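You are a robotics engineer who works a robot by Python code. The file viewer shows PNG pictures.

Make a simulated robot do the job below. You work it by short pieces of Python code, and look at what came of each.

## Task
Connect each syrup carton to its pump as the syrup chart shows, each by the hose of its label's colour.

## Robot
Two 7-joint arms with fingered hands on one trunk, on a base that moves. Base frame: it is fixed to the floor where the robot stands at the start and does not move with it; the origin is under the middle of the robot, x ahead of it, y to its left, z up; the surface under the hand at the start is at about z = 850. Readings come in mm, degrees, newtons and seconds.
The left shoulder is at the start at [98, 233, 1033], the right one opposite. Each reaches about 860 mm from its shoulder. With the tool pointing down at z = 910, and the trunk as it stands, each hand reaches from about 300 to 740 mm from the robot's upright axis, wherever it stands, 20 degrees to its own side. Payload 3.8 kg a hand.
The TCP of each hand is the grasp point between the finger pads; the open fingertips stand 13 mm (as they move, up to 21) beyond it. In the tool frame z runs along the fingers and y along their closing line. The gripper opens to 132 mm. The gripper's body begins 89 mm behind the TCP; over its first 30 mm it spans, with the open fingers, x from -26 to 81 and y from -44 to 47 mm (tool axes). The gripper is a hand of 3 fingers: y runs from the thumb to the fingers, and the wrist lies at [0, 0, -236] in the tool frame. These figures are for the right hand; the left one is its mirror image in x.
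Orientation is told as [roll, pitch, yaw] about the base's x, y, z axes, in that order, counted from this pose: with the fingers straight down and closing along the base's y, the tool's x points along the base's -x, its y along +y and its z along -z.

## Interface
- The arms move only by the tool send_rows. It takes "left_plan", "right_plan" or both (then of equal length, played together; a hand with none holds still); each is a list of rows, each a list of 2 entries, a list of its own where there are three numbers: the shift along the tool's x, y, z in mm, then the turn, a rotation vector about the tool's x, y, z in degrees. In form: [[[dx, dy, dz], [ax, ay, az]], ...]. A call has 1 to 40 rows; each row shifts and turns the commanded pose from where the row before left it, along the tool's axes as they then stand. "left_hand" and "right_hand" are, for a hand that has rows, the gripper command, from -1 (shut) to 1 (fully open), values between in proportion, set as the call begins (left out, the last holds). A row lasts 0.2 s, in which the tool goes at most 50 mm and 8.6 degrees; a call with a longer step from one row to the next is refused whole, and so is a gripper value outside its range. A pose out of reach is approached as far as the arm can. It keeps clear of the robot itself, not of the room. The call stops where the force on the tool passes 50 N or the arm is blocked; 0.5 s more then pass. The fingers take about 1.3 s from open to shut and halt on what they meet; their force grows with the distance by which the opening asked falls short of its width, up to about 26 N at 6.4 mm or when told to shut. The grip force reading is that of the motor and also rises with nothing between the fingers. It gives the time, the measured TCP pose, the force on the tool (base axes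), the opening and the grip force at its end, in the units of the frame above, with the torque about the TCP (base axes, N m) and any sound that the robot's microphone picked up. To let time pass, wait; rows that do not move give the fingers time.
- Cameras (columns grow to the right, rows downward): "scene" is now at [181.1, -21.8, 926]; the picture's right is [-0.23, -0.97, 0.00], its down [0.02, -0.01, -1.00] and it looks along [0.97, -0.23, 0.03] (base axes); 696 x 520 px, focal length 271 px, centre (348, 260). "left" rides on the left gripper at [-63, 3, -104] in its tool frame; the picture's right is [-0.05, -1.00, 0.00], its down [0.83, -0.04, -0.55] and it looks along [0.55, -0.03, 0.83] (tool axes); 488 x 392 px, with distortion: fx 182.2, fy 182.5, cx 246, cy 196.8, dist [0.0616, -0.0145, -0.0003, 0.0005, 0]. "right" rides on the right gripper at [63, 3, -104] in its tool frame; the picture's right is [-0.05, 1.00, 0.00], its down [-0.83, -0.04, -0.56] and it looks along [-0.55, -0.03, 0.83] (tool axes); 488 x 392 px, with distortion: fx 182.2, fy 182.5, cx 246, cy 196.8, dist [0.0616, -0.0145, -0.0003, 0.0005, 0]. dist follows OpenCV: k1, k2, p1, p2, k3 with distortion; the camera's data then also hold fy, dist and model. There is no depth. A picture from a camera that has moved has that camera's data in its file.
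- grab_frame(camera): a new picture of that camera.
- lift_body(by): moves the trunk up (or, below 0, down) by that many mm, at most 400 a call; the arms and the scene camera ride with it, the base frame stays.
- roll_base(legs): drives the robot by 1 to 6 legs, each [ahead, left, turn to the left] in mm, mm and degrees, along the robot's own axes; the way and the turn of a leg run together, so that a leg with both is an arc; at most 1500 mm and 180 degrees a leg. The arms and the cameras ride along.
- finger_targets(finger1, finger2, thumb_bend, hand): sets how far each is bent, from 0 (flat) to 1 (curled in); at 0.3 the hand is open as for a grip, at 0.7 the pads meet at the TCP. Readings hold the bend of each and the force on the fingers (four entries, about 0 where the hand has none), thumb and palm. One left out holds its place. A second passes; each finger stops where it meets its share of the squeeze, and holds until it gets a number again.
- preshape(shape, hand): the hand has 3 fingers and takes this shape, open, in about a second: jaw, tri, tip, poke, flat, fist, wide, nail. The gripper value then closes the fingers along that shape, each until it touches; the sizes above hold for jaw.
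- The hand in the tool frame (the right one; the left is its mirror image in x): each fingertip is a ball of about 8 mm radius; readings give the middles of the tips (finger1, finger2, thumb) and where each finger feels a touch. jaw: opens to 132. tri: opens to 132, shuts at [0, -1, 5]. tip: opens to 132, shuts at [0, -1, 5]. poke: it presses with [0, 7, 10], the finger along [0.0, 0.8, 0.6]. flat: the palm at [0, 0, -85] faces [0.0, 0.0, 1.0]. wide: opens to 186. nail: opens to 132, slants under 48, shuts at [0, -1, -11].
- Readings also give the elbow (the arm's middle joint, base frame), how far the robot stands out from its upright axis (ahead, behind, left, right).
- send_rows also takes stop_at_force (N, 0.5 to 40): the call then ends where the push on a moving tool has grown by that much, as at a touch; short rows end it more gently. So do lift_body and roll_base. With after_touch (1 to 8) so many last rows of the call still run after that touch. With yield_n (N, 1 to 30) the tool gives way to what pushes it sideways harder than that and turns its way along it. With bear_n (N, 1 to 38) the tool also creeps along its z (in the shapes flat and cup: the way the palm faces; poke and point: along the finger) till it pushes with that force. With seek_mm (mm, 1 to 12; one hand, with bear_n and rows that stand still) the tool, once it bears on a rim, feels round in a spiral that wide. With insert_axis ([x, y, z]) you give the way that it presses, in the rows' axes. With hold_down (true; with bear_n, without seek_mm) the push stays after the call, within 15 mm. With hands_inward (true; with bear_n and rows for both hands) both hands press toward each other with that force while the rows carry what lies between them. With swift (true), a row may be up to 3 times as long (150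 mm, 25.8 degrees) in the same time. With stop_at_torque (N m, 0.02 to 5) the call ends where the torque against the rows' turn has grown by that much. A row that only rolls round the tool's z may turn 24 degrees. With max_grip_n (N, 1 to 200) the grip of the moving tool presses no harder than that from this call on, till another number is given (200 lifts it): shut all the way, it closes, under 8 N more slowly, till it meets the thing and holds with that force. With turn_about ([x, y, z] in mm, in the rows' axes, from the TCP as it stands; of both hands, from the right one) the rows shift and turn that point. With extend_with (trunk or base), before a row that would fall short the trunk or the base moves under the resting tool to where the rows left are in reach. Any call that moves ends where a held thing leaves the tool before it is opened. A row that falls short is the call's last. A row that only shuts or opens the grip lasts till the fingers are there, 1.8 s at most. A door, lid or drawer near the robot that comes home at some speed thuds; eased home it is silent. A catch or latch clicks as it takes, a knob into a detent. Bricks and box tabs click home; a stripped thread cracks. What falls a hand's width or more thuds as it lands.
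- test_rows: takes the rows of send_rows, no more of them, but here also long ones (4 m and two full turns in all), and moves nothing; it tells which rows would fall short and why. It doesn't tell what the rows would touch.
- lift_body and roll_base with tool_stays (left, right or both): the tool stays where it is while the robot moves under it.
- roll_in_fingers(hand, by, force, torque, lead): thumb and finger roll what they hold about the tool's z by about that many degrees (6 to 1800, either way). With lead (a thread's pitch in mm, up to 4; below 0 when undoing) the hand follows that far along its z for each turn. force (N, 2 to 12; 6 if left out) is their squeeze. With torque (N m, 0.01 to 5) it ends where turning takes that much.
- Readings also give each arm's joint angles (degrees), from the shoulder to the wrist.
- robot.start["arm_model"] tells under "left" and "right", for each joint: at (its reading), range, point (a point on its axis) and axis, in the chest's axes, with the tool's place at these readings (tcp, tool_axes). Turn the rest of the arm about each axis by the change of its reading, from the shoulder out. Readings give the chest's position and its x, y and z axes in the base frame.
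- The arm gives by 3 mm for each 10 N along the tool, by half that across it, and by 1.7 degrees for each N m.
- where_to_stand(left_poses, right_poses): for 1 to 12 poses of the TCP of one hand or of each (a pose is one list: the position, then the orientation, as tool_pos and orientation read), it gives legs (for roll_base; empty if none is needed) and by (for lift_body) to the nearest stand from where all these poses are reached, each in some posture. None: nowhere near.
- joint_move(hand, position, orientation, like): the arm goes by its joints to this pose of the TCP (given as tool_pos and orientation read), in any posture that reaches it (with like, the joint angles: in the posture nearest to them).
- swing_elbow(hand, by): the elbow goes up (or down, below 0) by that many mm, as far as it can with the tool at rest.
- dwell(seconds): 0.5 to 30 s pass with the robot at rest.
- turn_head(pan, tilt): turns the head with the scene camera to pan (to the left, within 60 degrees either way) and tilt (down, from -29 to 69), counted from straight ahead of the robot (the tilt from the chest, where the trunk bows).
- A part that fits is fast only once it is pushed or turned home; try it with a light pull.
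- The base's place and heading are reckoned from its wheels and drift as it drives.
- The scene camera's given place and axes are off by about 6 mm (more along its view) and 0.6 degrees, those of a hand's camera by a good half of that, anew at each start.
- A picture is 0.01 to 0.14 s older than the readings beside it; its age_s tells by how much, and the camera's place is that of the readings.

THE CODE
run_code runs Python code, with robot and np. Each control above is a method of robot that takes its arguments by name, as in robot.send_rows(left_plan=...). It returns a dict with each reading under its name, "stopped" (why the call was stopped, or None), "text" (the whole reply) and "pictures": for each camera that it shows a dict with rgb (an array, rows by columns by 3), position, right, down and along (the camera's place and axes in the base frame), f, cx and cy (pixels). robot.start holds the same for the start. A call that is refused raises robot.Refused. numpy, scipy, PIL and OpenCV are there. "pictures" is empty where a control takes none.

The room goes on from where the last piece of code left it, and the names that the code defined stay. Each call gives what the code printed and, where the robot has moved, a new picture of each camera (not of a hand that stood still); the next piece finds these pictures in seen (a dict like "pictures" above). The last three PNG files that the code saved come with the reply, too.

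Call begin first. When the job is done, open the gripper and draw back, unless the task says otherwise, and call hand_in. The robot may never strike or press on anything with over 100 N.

Request:
begin()

```text
The code runs in /workdir/runs/start0.
time_s: 0.0
left_tool_pos: [457.0, 221.0, 1023.9]
left_orientation: [-0.1, 0.2, -0.1]
left_wrist_force: [0.1, 0.0, 0.2]
left_moment: [-0.05, 0.02, -0.02]
left_grip_width: 131.9
left_finger_force: 0.1
left_shape: jaw
left_bend: [0.3, 0.3, 0.3]
left_finger forces: [0.0, 0.1, 0.0, 0.0, 0.0, 0.1]
left_fingertips: [[-11.8, 73.9, 5.2], [12.2, 73.0, 5.2], [-0.2, -75.4, 3.6]]
left_joint angles: [127.7, 77.3, -57.8, 105.1, -65.5, 112.8, -25.8]
left_elbow: [315.6, 453.2, 1132.0]
right_tool_pos: [461.9, -169.5, 1061.3]
right_orientation: [0.0, 0.0, 0.0]
right_wrist_force: [-0.4, 0.1, 0.0]
right_moment: [0.03, 0.02, 0.01]
right_grip_width: 132.1
right_finger_force: 0.0
right_shape: jaw
right_bend: [0.3, 0.3, 0.3]
right_finger forces: [0.0, 0.0, 0.1, 0.0, 0.1, 0.0]
right_fingertips: [[12.1, 73.7, 4.9], [-11.9, 73.9, 5.0], [-0.4, -75.7, 4.1]]
right_joint angles: [160.7, -21.5, 97.3, 98.1, 65.5, 115.2, 40.5]
right_elbow: [271.5, 13.3, 1162.6]
trunk travel left (down, up): [-325.0, 157.0]
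robot x, y, heading: [-2.0, -0.3, -0.0]
stands out: [544.0, 283.0, 523.0, 312.0]
chest position: [50.7, 0.3, 1026.0]
chest axes: [[0.8578, 0.0, -0.514], [0.0, 1.0, 0.0], [0.514, 0.0, 0.8578]]
head pan, tilt: [-13.2, -1.4]
at 0 s; pictures: scene, right, left
```

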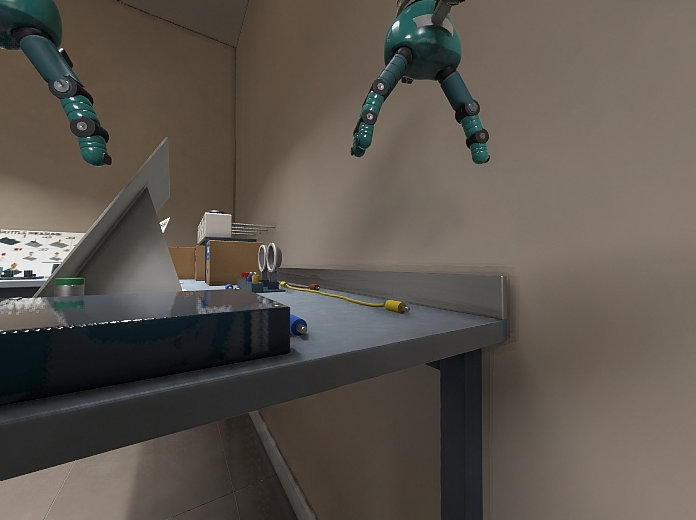

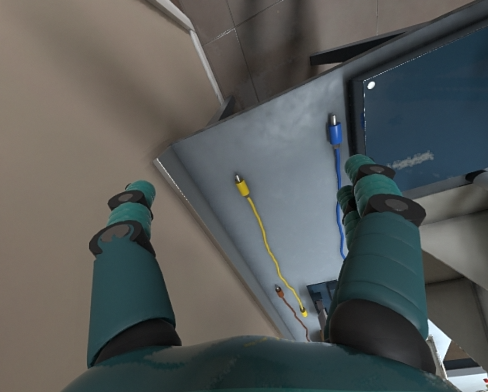

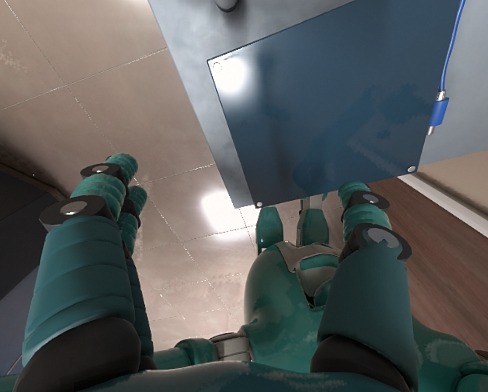

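```python
import json
from PIL import Image
s=robot.start
for k,v in s.items():
    if k not in('pictures','text'): print(k,v)
for c,p in s['pictures'].items():
    print(c,{k:v for k,v in p.items() if k!='rgb'})
```

```text
stopped None
time_s 0.0
left_tool_pos [457.0, 221.0, 1023.9]
left_orientation [-0.1, 0.2, -0.1]
left_wrist_force [0.1, 0.0, 0.2]
left_moment [-0.05, 0.02, -0.02]
left_grip_width 131.9
left_finger_force 0.1
left_shape jaw
left_bend [0.3, 0.3, 0.3]
left_finger forces [0.0, 0.1, 0.0, 0.0, 0.0, 0.1]
left_fingertips [[-11.8, 73.9, 5.2], [12.2, 73.0, 5.2], [-0.2, -75.4, 3.6]]
left_joint angles [127.7, 77.3, -57.8, 105.1, -65.5, 112.8, -25.8]
left_elbow [315.6, 453.2, 1132.0]
right_tool_pos [461.9, -169.5, 1061.3]
right_orientation [0.0, 0.0, 0.0]
right_wrist_force [-0.4, 0.1, 0.0]
right_moment [0.03, 0.02, 0.01]
right_grip_width 132.1
right_finger_force 0.0
right_shape jaw
right_bend [0.3, 0.3, 0.3]
right_finger forces [0.0, 0.0, 0.1, 0.0, 0.1, 0.0]
right_fingertips [[12.1, 73.7, 4.9], [-11.9, 73.9, 5.0], [-0.4, -75.7, 4.1]]
right_joint angles [160.7, -21.5, 97.3, 98.1, 65.5, 115.2, 40.5]
right_elbow [271.5, 13.3, 1162.6]
trunk travel left (down, up) [-325.0, 157.0]
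robot x, y, heading [-2.0, -0.3, -0.0]
stands out [544.0, 283.0, 523.0, 312.0]
chest position [50.7, 0.3, 1026.0]
chest axes [[0.8578, 0.0, -0.514], [0.0, 1.0, 0.0], [0.514, 0.0, 0.8578]]
head pan, tilt [-13.2, -1.4]
arm_model {'left': {'at': [127.68, 77.33, -57.83, 105.08, -65.45, 112.82, -25.77], 'range': [[-66.0, 170.0], [-23.0, 147.0], [-147.0, 147.0], [2.0, 144.0], [-164.0, 164.0], [-115.0, 115.0], [-172.0, 172.0]], 'point': [[20.0, 173.9, 0.0], [36.1, 233.2, 31.4], [74.3, 304.6, 84.3], [170.7, 451.8, 228.6], [197.7, 388.9, 301.1], [226.9, 221.1, 410.4], [255.1, 221.0, 363.2]], 'axis': [[0.0, -0.9553, -0.2955], [-0.6112, -0.2339, 0.7561], [-0.394, -0.7387, -0.547], [0.8829, -0.1386, -0.4487], [-0.1444, 0.8291, -0.5401], [0.7733, 0.4351, 0.4612], [-0.5131, 0.002, 0.8583]], 'slides': [False, False, False, False, False, False, False], 'tcp': [348.2, 220.6, 207.6], 'tool_axes': [[-0.8583, -0.0004, -0.5131], [0.0007, 1.0, -0.0019], [0.5131, -0.002, -0.8583]]}, 'right': {'at': [160.65, -21.49, 97.27, 98.12, 65.46, 115.16, 40.47], 'range': [[-66.0, 170.0], [-23.0, 147.0], [-147.0, 147.0], [2.0, 144.0], [-164.0, 164.0], [-115.0, 115.0], [-172.0, 172.0]], 'point': [[20.0, -173.9, 0.0], [26.8, -231.2, 37.9], [51.8, -152.4, 88.1], [119.8, 14.3, 227.3], [155.8, -29.8, 309.1], [213.5, -169.2, 444.1], [241.8, -169.2, 396.9]], 'axis': [[0.0, -0.9553, 0.2955], [0.9435, -0.0979, -0.3165], [0.2586, 0.8147, 0.519], [0.9097, -0.0247, -0.4145], [0.2851, -0.6886, 0.6668], [0.6525, 0.649, 0.3912], [0.5143, -0.0001, -0.8576]], 'slides': [False, False, False, False, False, False, False], 'tcp': [335.1, -169.2, 241.4], 'tool_axes': [[-0.8576, 0.0, -0.5143], [0.0001, 1.0, 0.0], [0.5143, -0.0001, -0.8576]]}}
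scene {'position': array([181.1, -21.8, 926. ]), 'right': array([-0.2286, -0.9735,  0.    ]), 'down': array([ 0.0244, -0.0057, -0.9997]), 'along': array([ 0.9732, -0.2285,  0.025 ]), 'f': 271.0, 'cx': 348.0, 'cy': 260.0, 'age_s': 0.024}
right {'position': array([ 399.8, -166.4, 1163.3]), 'right': array([0.0522, 0.9986, 0.0012]), 'down': array([ 0.831 , -0.0441,  0.5545]), 'along': array([ 0.5539, -0.0279, -0.8322]), 'f': 182.2, 'cx': 246.0, 'cy': 196.8, 'fy': 182.5, 'dist': array([ 0.0616, -0.0145, -0.0003,  0.0005,  0.    ]), 'model': 'radial', 'age_s': 0.03}
left {'position': array([ 519.8,  224.8, 1128.9]), 'right': array([ 5.220e-02, -9.986e-01,  4.000e-04]), 'down': array([-0.8298, -0.0432,  0.5564]), 'along': array([-0.5556, -0.0294, -0.8309]), 'f': 182.2, 'cx': 246.0, 'cy': 196.8, 'fy': 182.5, 'dist': array([ 0.0616, -0.0145, -0.0003,  0.0005,  0.    ]), 'model': 'radial', 'age_s': 0.038}
at 0 s; pictures: none, as the robot has not moved
```

```python
r=robot.lift_body(by=157)
print(r['text'])
r=robot.turn_head(pan=0,tilt=20)
print(r['text'])
```

```text
time_s: 2.5
left_tool_pos: [458.4, 221.2, 1178.5]
left_orientation: [-0.3, 0.1, 0.0]
left_wrist_force: [-0.7, 0.5, 0.9]
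left_moment: [0.0, 0.04, 0.0]
left_grip_width: 131.9
left_finger_force: 0.0
left_shape: jaw
left_bend: [0.3, 0.3, 0.3]
left_finger forces: [0.0, 0.0, 0.0, 0.0, 0.0, 0.0]
left_fingertips: [[-11.8, 73.9, 5.2], [12.2, 73.0, 5.2], [-0.2, -75.4, 3.6]]
left_joint angles: [98.7, 62.1, -53.1, 89.5, -75.9, 114.7, -35.7]
left_elbow: [273.5, 421.2, 1281.3]
right_tool_pos: [464.0, -168.2, 1214.0]
right_orientation: [-0.2, 0.3, 0.0]
right_wrist_force: [-0.4, -0.9, 0.1]
right_moment: [0.02, 0.01, 0.03]
right_grip_width: 132.1
right_finger_force: 0.0
right_shape: jaw
right_bend: [0.3, 0.3, 0.3]
right_finger forces: [0.1, 0.1, 0.0, 0.0, 0.0, 0.1]
right_fingertips: [[12.1, 73.7, 4.9], [-11.9, 73.9, 5.0], [-0.4, -75.7, 4.1]]
right_joint angles: [134.3, -18.3, 102.9, 81.8, 74.5, 115.0, 50.1]
right_elbow: [242.4, -19.7, 1319.6]
trunk travel left (down, up): [-482.0, 0.0]
robot x, y, heading: [-1.9, -0.3, -0.0]
stands out: [545.0, 280.0, 496.0, 319.0]
chest position: [-16.2, 0.4, 1181.9]
chest axes: [[0.9919, -0.0001, -0.127], [0.0001, 1.0, -0.0002], [0.127, 0.0002, 0.9919]]
head pan, tilt: [-13.2, -1.4]
time_s: 3.8
left_tool_pos: [455.7, 220.0, 1180.2]
left_orientation: [-0.4, -0.1, 0.1]
left_wrist_force: [0.1, -0.6, -0.1]
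left_moment: [0.03, -0.01, 0.0]
left_grip_width: 131.9
left_finger_force: 0.2
left_shape: jaw
left_bend: [0.3, 0.3, 0.3]
left_finger forces: [0.1, 0.0, 0.0, 0.1, 0.1, 0.1]
left_fingertips: [[-11.8, 73.9, 5.2], [12.2, 73.0, 5.2], [-0.2, -75.4, 3.6]]
left_joint angles: [98.8, 62.1, -53.0, 89.5, -76.0, 114.7, -35.7]
left_elbow: [280.3, 423.6, 1284.3]
right_tool_pos: [463.1, -169.1, 1216.1]
right_orientation: [-0.2, 0.1, 0.1]
right_wrist_force: [1.1, -0.3, 0.5]
right_moment: [0.03, -0.02, -0.04]
right_grip_width: 132.1
right_finger_force: 0.1
right_shape: jaw
right_bend: [0.3, 0.3, 0.3]
right_finger forces: [0.0, 0.0, 0.1, 0.0, 0.0, 0.0]
right_fingertips: [[12.1, 73.7, 4.9], [-11.9, 73.9, 5.0], [-0.4, -75.7, 4.1]]
right_joint angles: [134.4, -18.3, 102.9, 82.0, 74.5, 115.0, 50.0]
right_elbow: [238.1, -18.0, 1320.1]
trunk travel left (down, up): [-482.0, 0.0]
robot x, y, heading: [-2.0, -0.3, -0.0]
stands out: [544.0, 280.0, 495.0, 319.0]
chest position: [-17.4, -0.2, 1182.2]
chest axes: [[0.9921, 0.0, -0.1253], [0.0, 1.0, 0.0], [0.1253, 0.0, 0.9921]]
head pan, tilt: [0.0, 20.1]
at 4 s; pictures: scene, right, left
```

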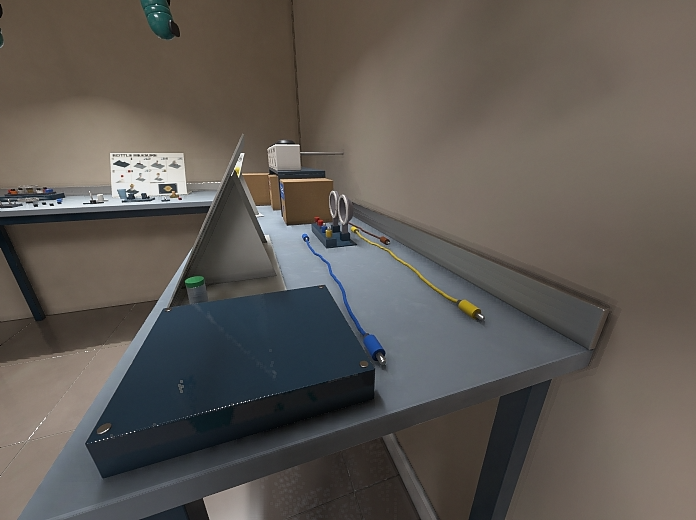

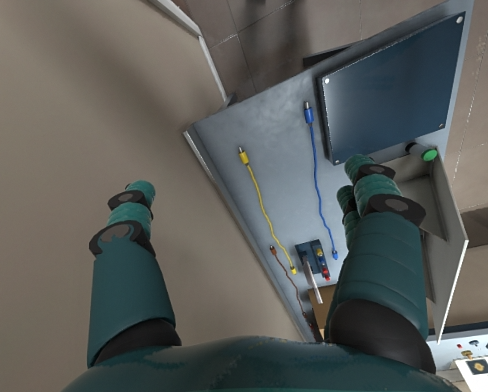

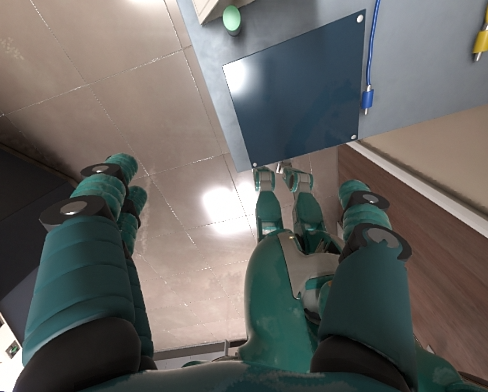

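```python
import cv2, pickle, os
def save(p,name,scale=1,crop=None):
    im=p['rgb'] if isinstance(p,dict) else p
    if crop: im=im[crop[1]:crop[3],crop[0]:crop[2]]
    if scale!=1: im=cv2.resize(im,None,fx=scale,fy=scale,interpolation=cv2.INTER_CUBIC)
    Image.fromarray(im).save(name)
P={}
def grab(c,name=None):
    r=robot.grab_frame(camera=c)
    p=r['pictures'][c]
    if name: P[name]=p
    return p
p=grab('scene','s0'); save(p,'a.png',3,(150,100,450,330))
robot.turn_head(pan=55,tilt=20)
p=grab('scene','s1'); save(p,'b.png',1.5)
robot.turn_head(pan=20,tilt=10)
p=grab('scene','s2'); save(p,'c.png',1.5)
for k in P: print(k,{a:b for a,b in P[k].items() if a!='rgb'})
```

```text
s0 {'position': array([ 206.7,    0. , 1081.2]), 'right': array([ 5.e-04, -1.e+00,  0.e+00]), 'down': array([-3.429e-01, -2.000e-04, -9.394e-01]), 'along': array([ 9.394e-01,  5.000e-04, -3.429e-01]), 'f': 271.0, 'cx': 348.0, 'cy': 260.0, 'age_s': 0.036}
s1 {'position': array([ 176.8,   70.8, 1081.2]), 'right': array([ 0.7179, -0.6961,  0.    ]), 'down': array([-0.2388, -0.2463, -0.9393]), 'along': array([ 0.6539,  0.6744, -0.3431]), 'f': 271.0, 'cx': 348.0, 'cy': 260.0, 'age_s': 0.028}
s2 {'position': array([ 200.9,   33.9, 1098.4]), 'right': array([ 0.3436, -0.9391,  0.    ]), 'down': array([-0.1648, -0.0603, -0.9845]), 'along': array([ 0.9245,  0.3383, -0.1755]), 'f': 271.0, 'cx': 348.0, 'cy': 260.0, 'age_s': 0.025}
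at 7 s; pictures: scene, a.png, b.png, c.png
```

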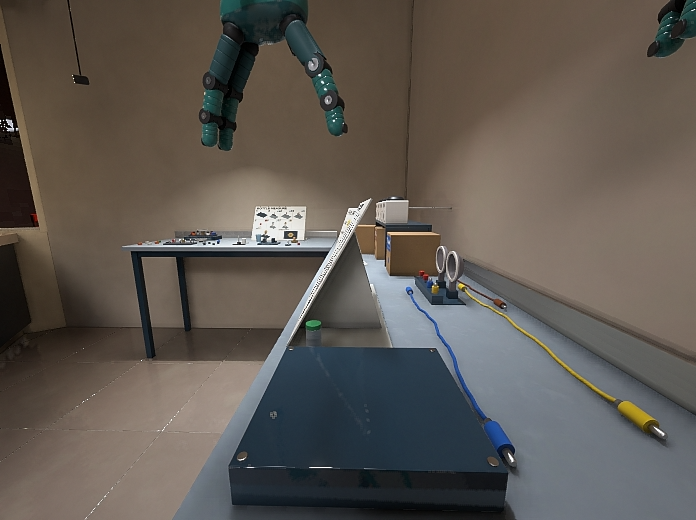

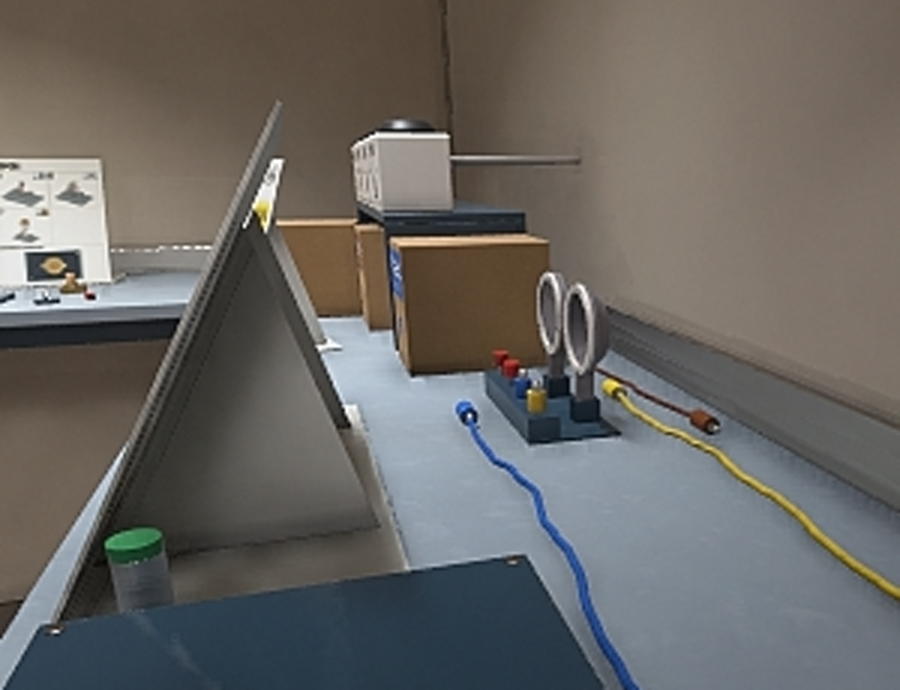

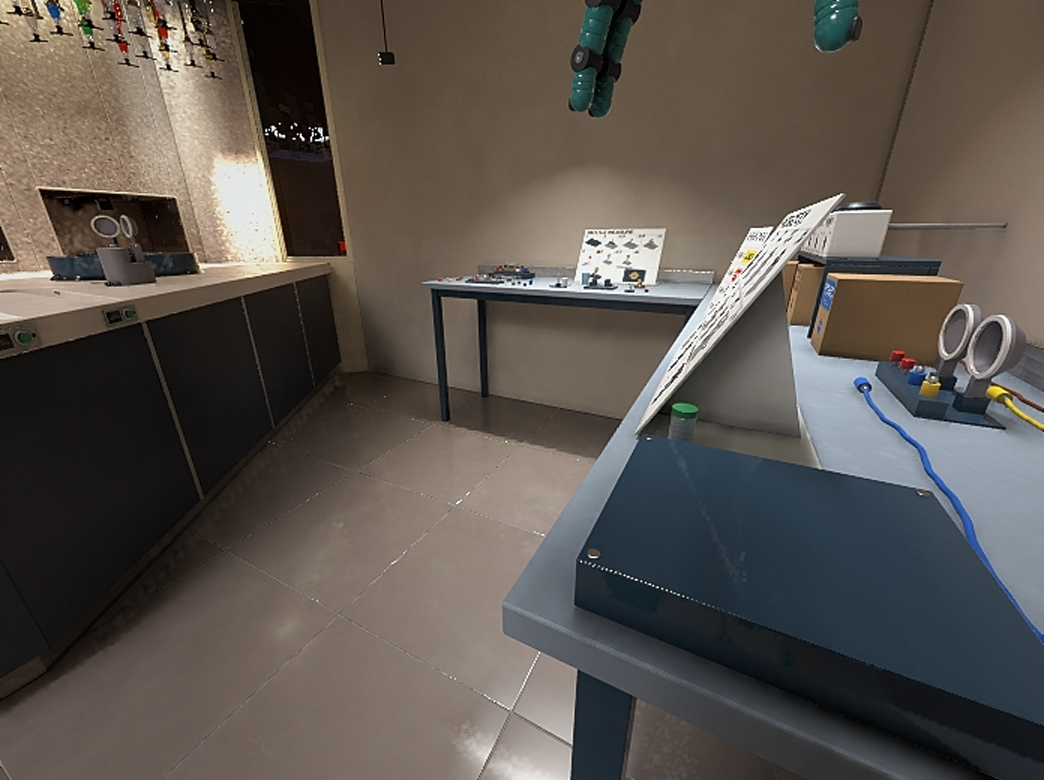

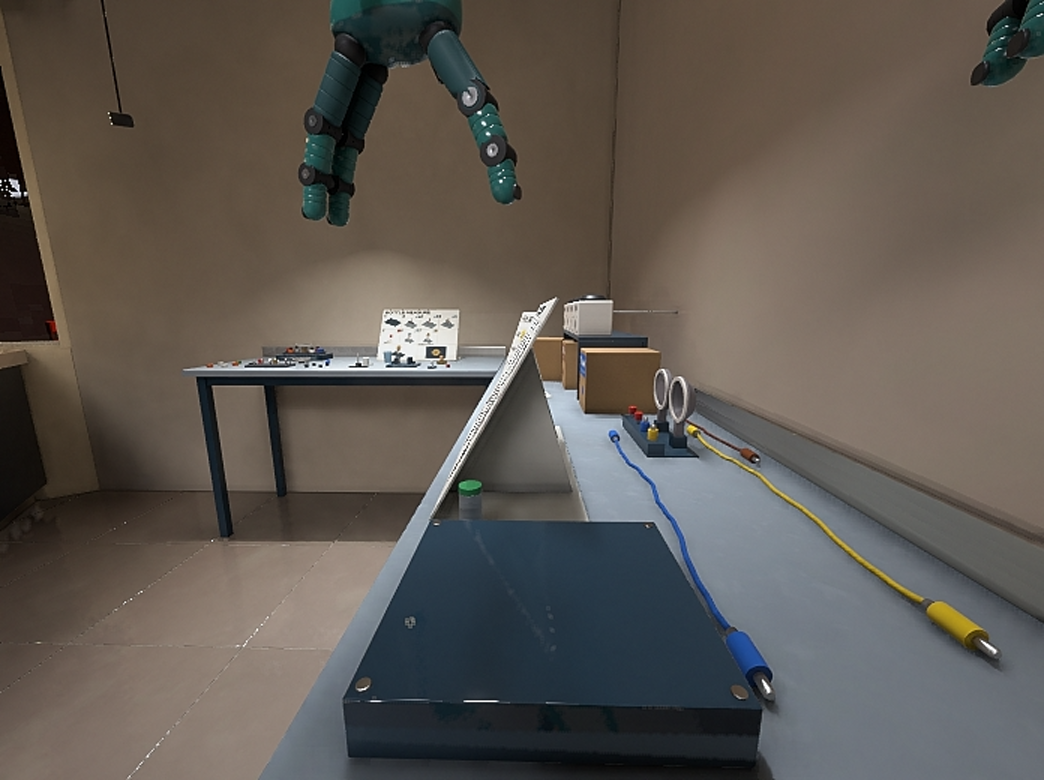

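```python
def ray(p,u,v):
    if 'dist' in p and p.get('dist') is not None:
        K=np.array([[p['f'],0,p['cx']],[0,p.get('fy',p['f']),p['cy']],[0,0,1]])
        xy=cv2.undistortPointsIter(np.array([[[u,v]]],float),K,np.array(p['dist']),None,None,(3,100,1e-9))[0,0]
    else: xy=np.array([(u-p['cx'])/p['f'],(v-p['cy'])/p['f']])
    d=p['along']+xy[0]*p['right']+xy[1]*p['down']
    return d/np.linalg.norm(d)
def onz(p,u,v,z):
    d=ray(p,u,v); t=(z-p['position'][2])/d[2]
    return p['position']+t*d
def proj(p,X):
    X=np.atleast_2d(np.array(X,float))-p['position']
    c=np.stack([X@p['right'],X@p['down'],X@p['along']],1)
    xy=c[:,:2]/c[:,2:]
    if p.get('dist') is not None:
        k1,k2,p1,p2,k3=p['dist']; x,y=xy.T; r2=x*x+y*y
        f=1+k1*r2+k2*r2*r2+k3*r2**3
        xy=np.stack([x*f+2*p1*x*y+p2*(r2+2*x*x), y*f+p1*(r2+2*y*y)+2*p2*x*y],1)
    return np.stack([xy[:,0]*p['f']+p['cx'],xy[:,1]*p.get('fy',p['f'])+p['cy']],1)
def tri(*obs):
    A=np.zeros((3,3));b=np.zeros(3)
    L=[]
    for p,u,v in obs:
        d=ray(p,u,v);M=np.eye(3)-np.outer(d,d);A+=M;b+=M@p['position'];L.append((M,p['position']))
    X=np.linalg.solve(A,b)
    return X,[round(float(np.linalg.norm(M@(X-o))),1) for M,o in L]
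np.set_printoptions(precision=1,suppress=True,linewidth=150)
s1=P['s1'];s0=P['s0'];s2=P['s2']
print('corner',onz(s1,503/1.5,603/1.5,850),'edge',onz(s1,640/1.5,405/1.5,850),onz(s1,700/1.5,305/1.5,850))
print('right corner',onz(s0,592,350,850),onz(s0,355,212,850))
print('counter foot',onz(s1,0,700/1.5,0),onz(s1,200/1.5,510/1.5,0),onz(s1,340/1.5,375/1.5,0))
print('table leg',onz(s1,445/1.5,420/1.5,0),onz(s1,485/1.5,396/1.5,0))
print('carton',onz(s0,287,225,850),onz(s0,333,223,850),onz(s2,391,276,850),onz(s2,376,260,850),onz(s2,362,254,850))
robot.turn_head(pan=60,tilt=40)
p=grab('scene','s3'); save(p,'a.png',1.5)
robot.turn_head(pan=-60,tilt=30)
p=grab('scene','s4'); save(p,'b.png',1.5)
```

```text
corner [313.9 230.8 850. ] edge [699.2 354.3 850. ] [1781.6  734.5  850. ]
right corner [ 498.3 -317.7  850. ] [1516.7  -33.1  850. ]
counter foot [-282.5 1479.6    0. ] [ 202.5 2080.4    0. ] [1373.2 3559.2    0. ]
table leg [1488.4 2136.8    0. ] [1948.8 2294.4    0. ]
carton [1233.   235.4  850. ] [1269.    60.2  850. ] [1231.5  231.4  850. ] [1559.7  375.4  850. ] [1729.6  504.4  850. ]
at 10 s; pictures: scene, a.png, b.png
```

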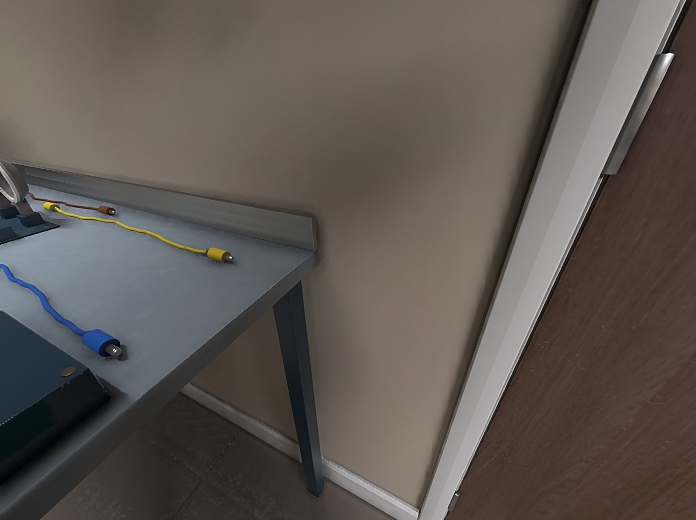

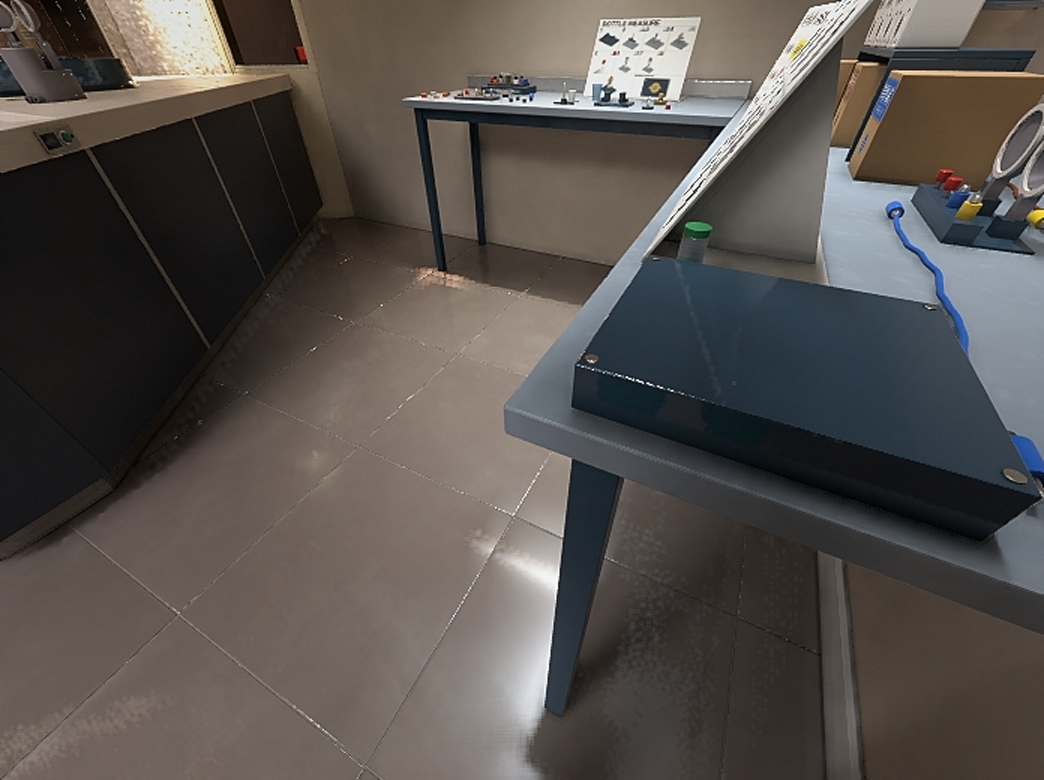

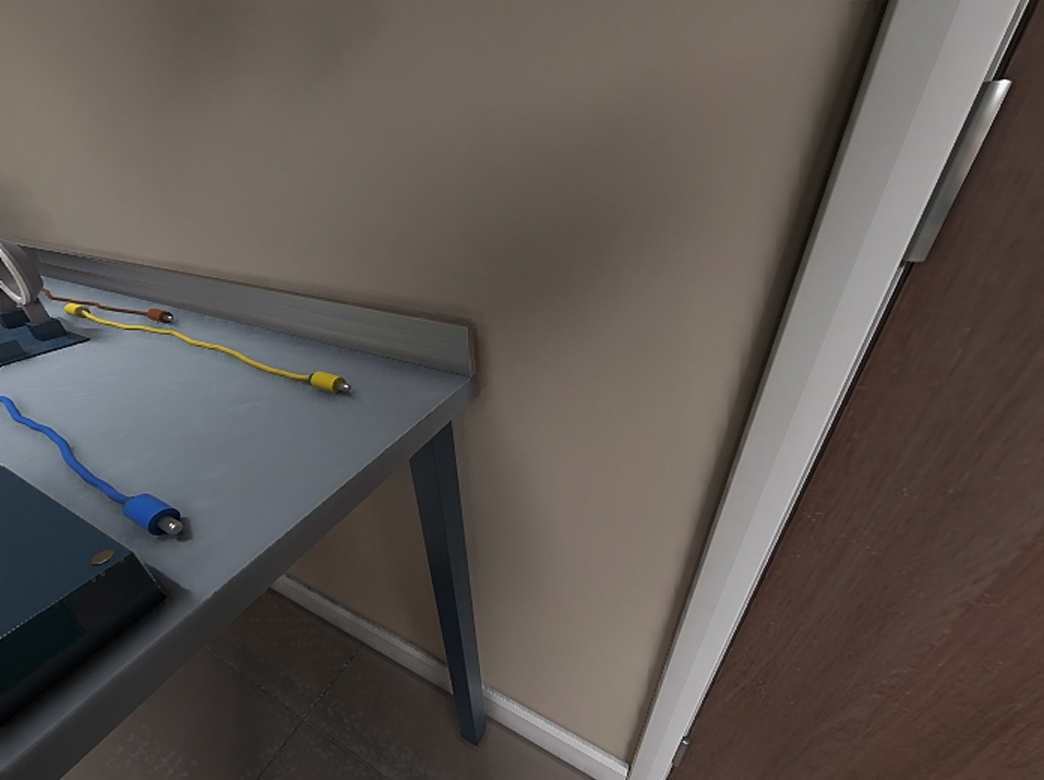

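```python
robot.turn_head(pan=0,tilt=20)
r=robot.roll_base(legs=[[-100,150,0],[0,700,0]])
print(r['stopped'],r['robot x, y, heading'])
```

```text
None [-98.3, 853.5, -0.2]
at 19 s; pictures: scene, right, left
```

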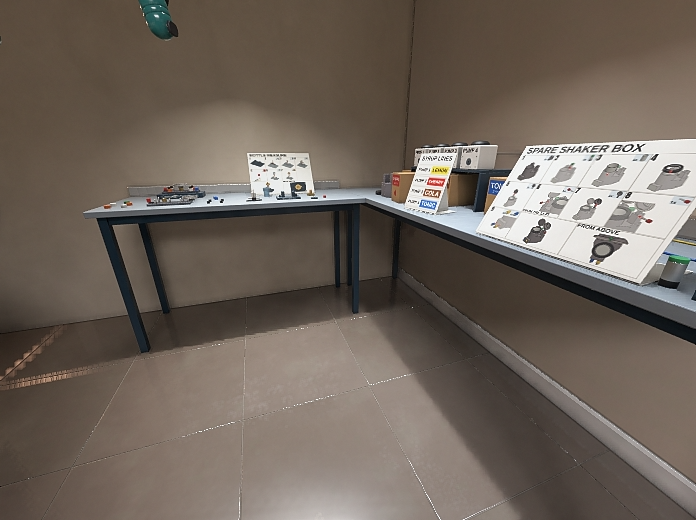

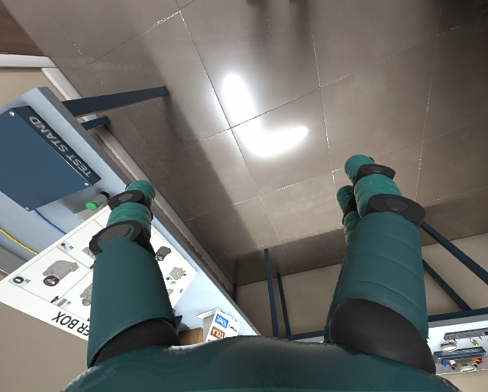

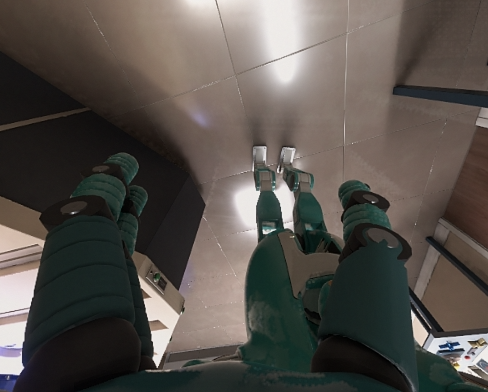

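```python
r=robot.roll_base(legs=[[1100,380,0],[0,0,-71.2]])
print(r['stopped'],r['robot x, y, heading'])
```

```text
None [1004.4, 1239.5, -70.0]
at 28 s; pictures: scene, right, left
```

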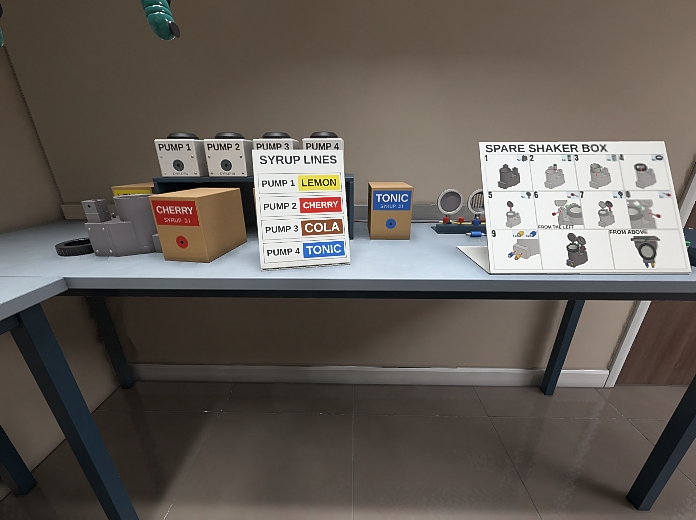

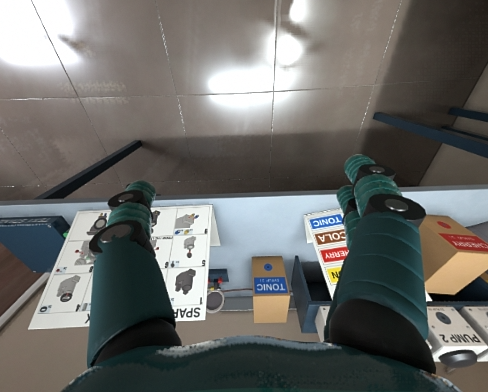

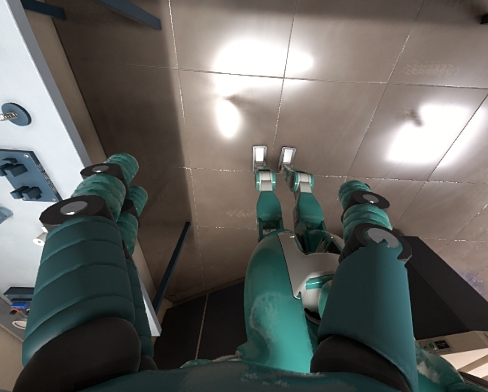

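```python
p=grab('scene','s5'); save(p,'a.png',4,(40,110,260,290)); save(p,'b.png',4,(230,110,490,290))
print({a:b for a,b in p.items() if a!='rgb'})
for n,(u,v) in dict(edgeL=(66,278),edgeR=(690,279),chartL=(261,269),chartR=(351,265),cherryFL=(165,259),cherryFR=(213,262),cherryBR=(246,241),tonicL=(370,239),tonicR=(409,239),cornerOther=(0,317)).items():
    print(n,onz(p,u,v,850))
```

```text
{'position': array([1069.7, 1045.7, 1081.4]), 'right': array([-0.9, -0.3,  0. ]), 'down': array([-0.1,  0.3, -0.9]), 'along': array([ 0.3, -0.9, -0.3]), 'f': 271.0, 'cx': 348.0, 'cy': 260.0, 'age_s': 0.04}
edgeL [1808.2  754.2  850. ]
edgeR [571.9 312.7 850. ]
chartL [1452.7  571.4  850. ]
chartR [1267.3  477.2  850. ]
cherryFL [1722.8  597.   850. ]
cherryFR [1591.9  572.8  850. ]
cherryBR [1641.3  392.3  850. ]
tonicL [1286.5  239.4  850. ]
tonicR [1169.9  197.2  850. ]
cornerOther [1714.1  882.6  850. ]
at 28 s; pictures: a.png, b.png
```

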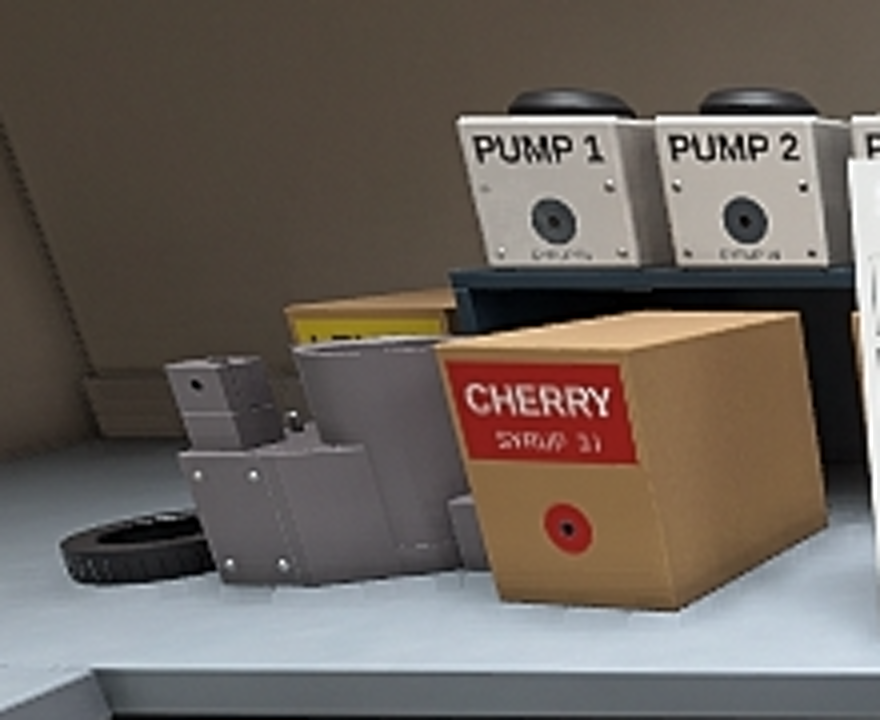

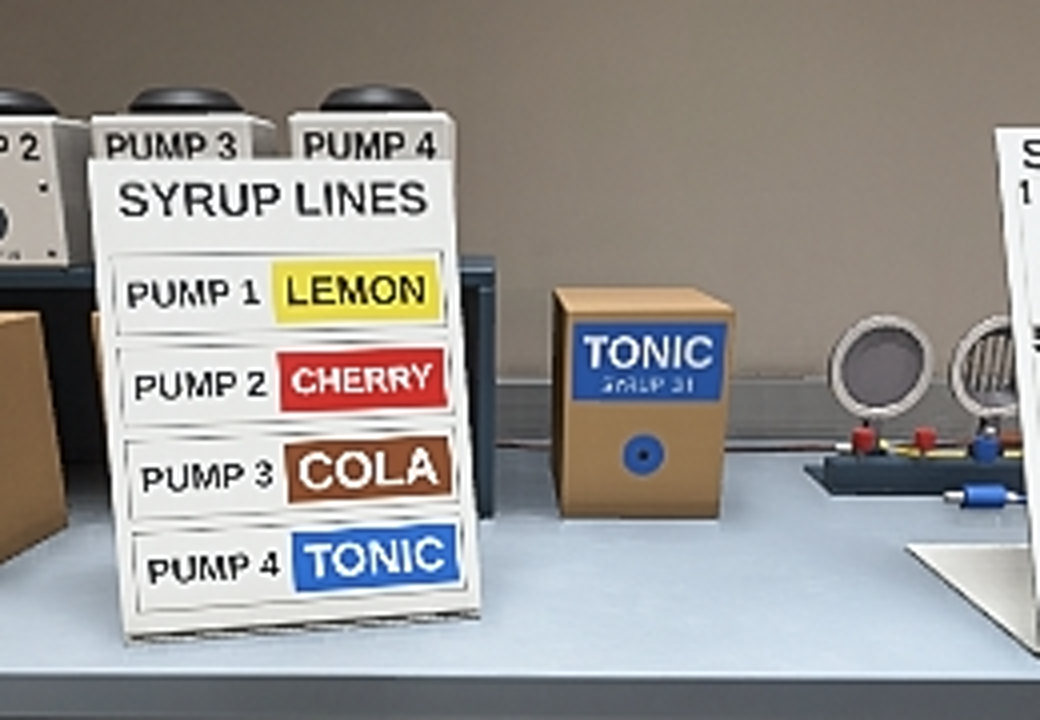

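```python
from scipy.spatial.transform import Rotation as Rot
R0=np.diag([-1.,1,-1])
TH=-70.4; O=np.array([317.,222,0])
RW=Rot.from_euler('z',TH,degrees=True).as_matrix()   # W->base
def toW(p): return (np.array(p,float)-O)@RW
def toB(p): return np.array(p,float)@RW.T+O
def Rof(o): return Rot.from_euler('xyz',o,degrees=True).as_matrix()@R0
def oof(R): return Rot.from_matrix(R@R0).as_euler('xyz',degrees=True)
def Wp(p):
    q=dict(p); q['position']=toW(p['position'])
    for k in('right','down','along'): q[k]=np.array(p[k])@RW
    return q
ST={}
def upd(r):
    for k,v in r.items():
        if k not in('pictures','text'): ST[k]=v
    return r
def grab(c,name=None):
    r=robot.grab_frame(camera=c); upd(r)
    p=Wp(r['pictures'][c])
    if name: P[name]=p
    return p
def pose(h):
    return toW(ST[h+'_tool_pos']), RW.T@Rof(ST[h+'_orientation'])
def basew():
    x,y,t=ST['robot x, y, heading']; p=toW([x,y,0]); return np.array([p[0],p[1],t-TH])
def show(h=None):
    for a in ([h] if h else ['left','right']):
        p,R=pose(a)
        print(a,'pos',p,'ori',oof(R),'F',np.array(ST[a+'_wrist_force'])@RW,'w',ST[a+'_grip_width'],'gf',ST[a+'_finger_force'],'elb',toW(ST[a+'_elbow']),'q',np.array(ST[a+'_joint angles']).round())
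    print('base',basew(),'trunk',ST['trunk travel left (down, up)'],'t',ST['time_s'],'stopped',ST.get('stopped'))
def mkrows(p0,Ra,p1,Rb,step=40,astep=7,n=None):
    rv=Rot.from_matrix(Ra.T@Rb).as_rotvec()
    if n is None: n=max(1,int(np.ceil(max(np.linalg.norm(p1-p0)/step,np.degrees(np.linalg.norm(rv))/astep))))
    rows=[];R=Ra.copy()
    for i in range(n):
        rows.append([(R.T@((p1-p0)/n)).tolist(),np.degrees(rv/n).tolist()])
        R=R@Rot.from_rotvec(rv/n).as_matrix()
    return rows
def asR(o,Rcur):
    if o is None: return Rcur
    o=np.array(o,float)
    return o if o.shape==(3,3) else Rof(o)
def path(h,wps,step=40,astep=7):
    p,R=pose(h);rows=[]
    for w in wps:
        p1=np.array(w[0],float) if w[0] is not None else p;R1=asR(w[1],R)
        rows+=mkrows(p,R,p1,R1,step,astep);p,R=p1,R1
    return rows
def test(h,wps):
    r=robot.test_rows(**{h+'_plan':path(h,wps,step=150,astep=30)}); print(r['text'])
    return r
def go(h,wps,step=40,astep=7,grip=None,quiet=False,**kw):
    rows=path(h,wps,step,astep)
    while rows:
        a={h+'_plan':rows[:40]}; rows=rows[40:]
        if grip is not None: a[h+'_hand']=grip
        r=upd(robot.send_rows(**a,**kw))
        if r['stopped']: break
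    if not quiet: show(h)
    return r
def drive(X,Y,hd=0,**kw):
    b=basew(); c,s=np.cos(np.radians(b[2])),np.sin(np.radians(b[2]))
    dx,dy=X-b[0],Y-b[1]
    legs=[]
    if np.hypot(dx,dy)>3: legs.append([c*dx+s*dy,-s*dx+c*dy,0])
    if abs(hd-b[2])>0.7: legs.append([0,0,hd-b[2]])
    r=upd(robot.roll_base(legs=[[float(x) for x in l] for l in legs],**kw)); print('base',basew(),r['stopped']); return r
r=upd(robot.dwell(seconds=0.5)); show()
P['s5']=Wp(P['s5'])
test('right',[([-200,800,1330],[0,-20,0])])
test('left',[([-200,1200,1330],[0,-20,0])])
```

```text
left pos [-275.3 1207.2 1181.2] ori [0.  0.  0.2] F [0.  0.4 0.4] w 131.9 gf 0.0 elb [-458.3 1408.  1286.9] q [ 99.  62. -53.  89. -76. 115. -36.]
right pos [-266.   816.3 1216.7] ori [-0.   0.1  0.4] F [ 0.1 -1.2  0.9] w 132.1 gf 0.1 elb [-489.2  968.6 1319.8] q [134. -18. 103.  82.  74. 115.  50.]
base [-728.   988.9    0.3] trunk [-481.0, 1.0] t 29.0 stopped None
every row is in reach
right fingertips at the last pose, as now bent (base frame): [[1071.0, 714.0, 1321.0], [1079.0, 693.0, 1329.0], [934.0, 654.0, 1326.0]]
every row is in reach
left fingertips at the last pose, as now bent (base frame): [[1455.0, 826.0, 1329.0], [1448.0, 847.0, 1321.0], [1311.0, 787.0, 1326.0]]
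at 29 s; pictures: scene
```

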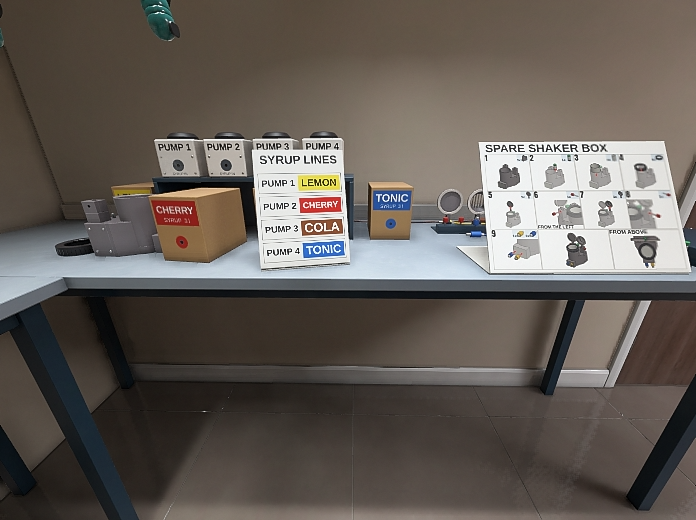

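```python
go('right',[([-200,800,1330],[0,-10,0])])
go('left',[([-200,1200,1330],[0,-50,0])])
upd(robot.preshape(shape='wide',hand='right'));upd(robot.preshape(shape='wide',hand='left'))
drive(-400,1000,0)
show()
```

```text
right pos [-199.6  800.3 1329.9] ori [-0.3 -9.9 -0.1] F [ 0.3  0.1 -0.8] w 132.1 gf 0.1 elb [-487.2  879.2 1407.5] q [143.   2. 114.  50.  70. 110.  68.]
base [-728.   988.9    0.3] trunk [-481.0, 1.0] t 30.4 stopped None
left pos [-200.3 1199.5 1330.3] ori [ -0.  -49.9   0. ] F [-0.2 -0.2  0.8] w 131.9 gf 0.0 elb [-509.4 1430.9 1345.7] q [ 114.   73.  -59.  104. -101.   89.  -33.]
base [-728.   988.9    0.3] trunk [-481.0, 1.0] t 32.6 stopped None
base [-404.2  994.1    0.1] None
left pos [ 126.6 1210.2 1329.4] ori [ -0.1 -49.9  -0. ] F [ 0.1 -0.6 -1.5] w 185.8 gf 0.1 elb [-181.7 1447.6 1343.5] q [ 114.   73.  -59.  104. -101.   89.  -33.]
right pos [ 124.1  810.4 1330.1] ori [ -0.3 -10.   -0.2] F [-0.4  0.3 -0.1] w 185.9 gf 0.1 elb [-161.6  891.8 1410.3] q [144.   3. 116.  51.  68. 109.  68.]
base [-404.2  994.1    0.1] trunk [-480.0, 1.0] t 37.2 stopped None
at 37 s; pictures: scene, right, left
```

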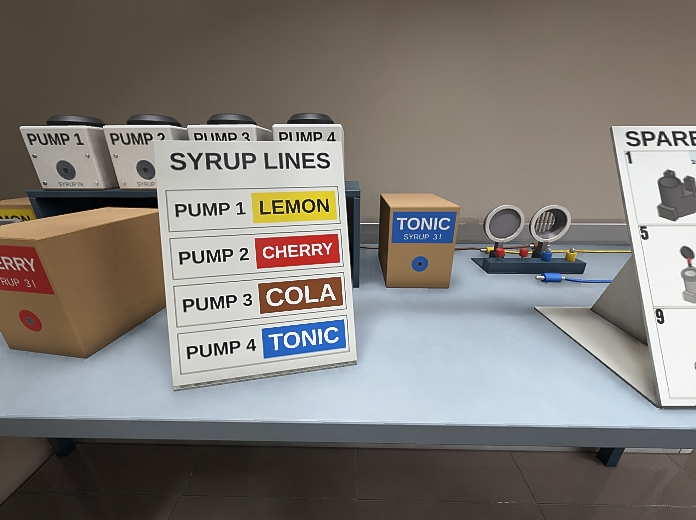

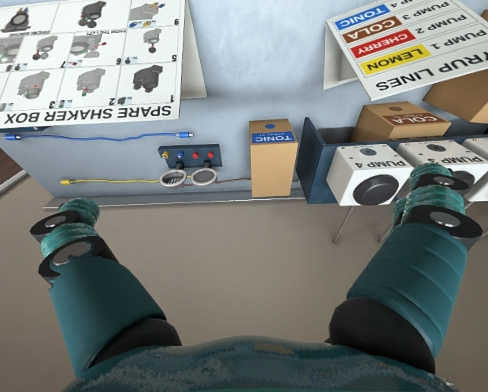

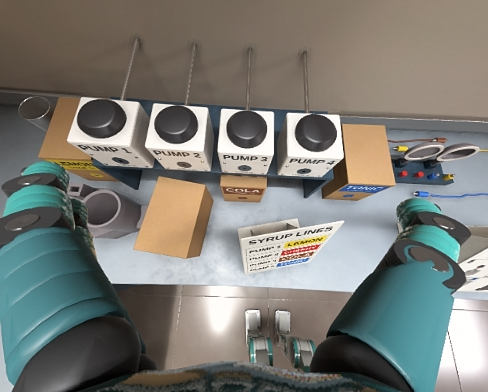

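```python
p=grab('left','l1'); save(p,'a.png',3,(0,20,488,300))
p=grab('right','r1'); save(p['rgb'][::-1,::-1],'b.png',3,(0,150,488,392))
grab('scene','s6')
test('left',[([330,1100,1330],[0,-40,0])])
test('right',[([330,700,1300],[0,10,0])])
```

```text
left hand would fall short: row 2 (row 2: the arm is stretched; short by 25.0 mm and 1.0 degrees; no clear posture reaches the last pose from here; it does with the base 100.0 mm ahead and 0.0 to the left; it does with the tool turned by [-28.0, -10.0, 0.0] degrees about the base axes; with extend_with the robot looks for a place from which the rows are in reach)
left fingertips at the last pose, as now bent (base frame): [[1560.0, 313.0, 1348.0], [1554.0, 330.0, 1332.0], [1364.0, 255.0, 1342.0]]
right hand would fall short: row 1, 2 (row 1: joint 6 at its end (1 is at the shoulder); short by 77.0 mm and 6.0 degrees; no clear posture reaches the last pose from here; it does with the base 300.0 mm ahead and 0.0 to the left; with extend_with the robot looks for a place from which the rows are in reach)
right fingertips at the last pose, as now bent (base frame): [[1180.0, 188.0, 1315.0], [1188.0, 166.0, 1311.0], [992.0, 108.0, 1316.0]]
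at 37 s; pictures: scene, a.png, b.png
```

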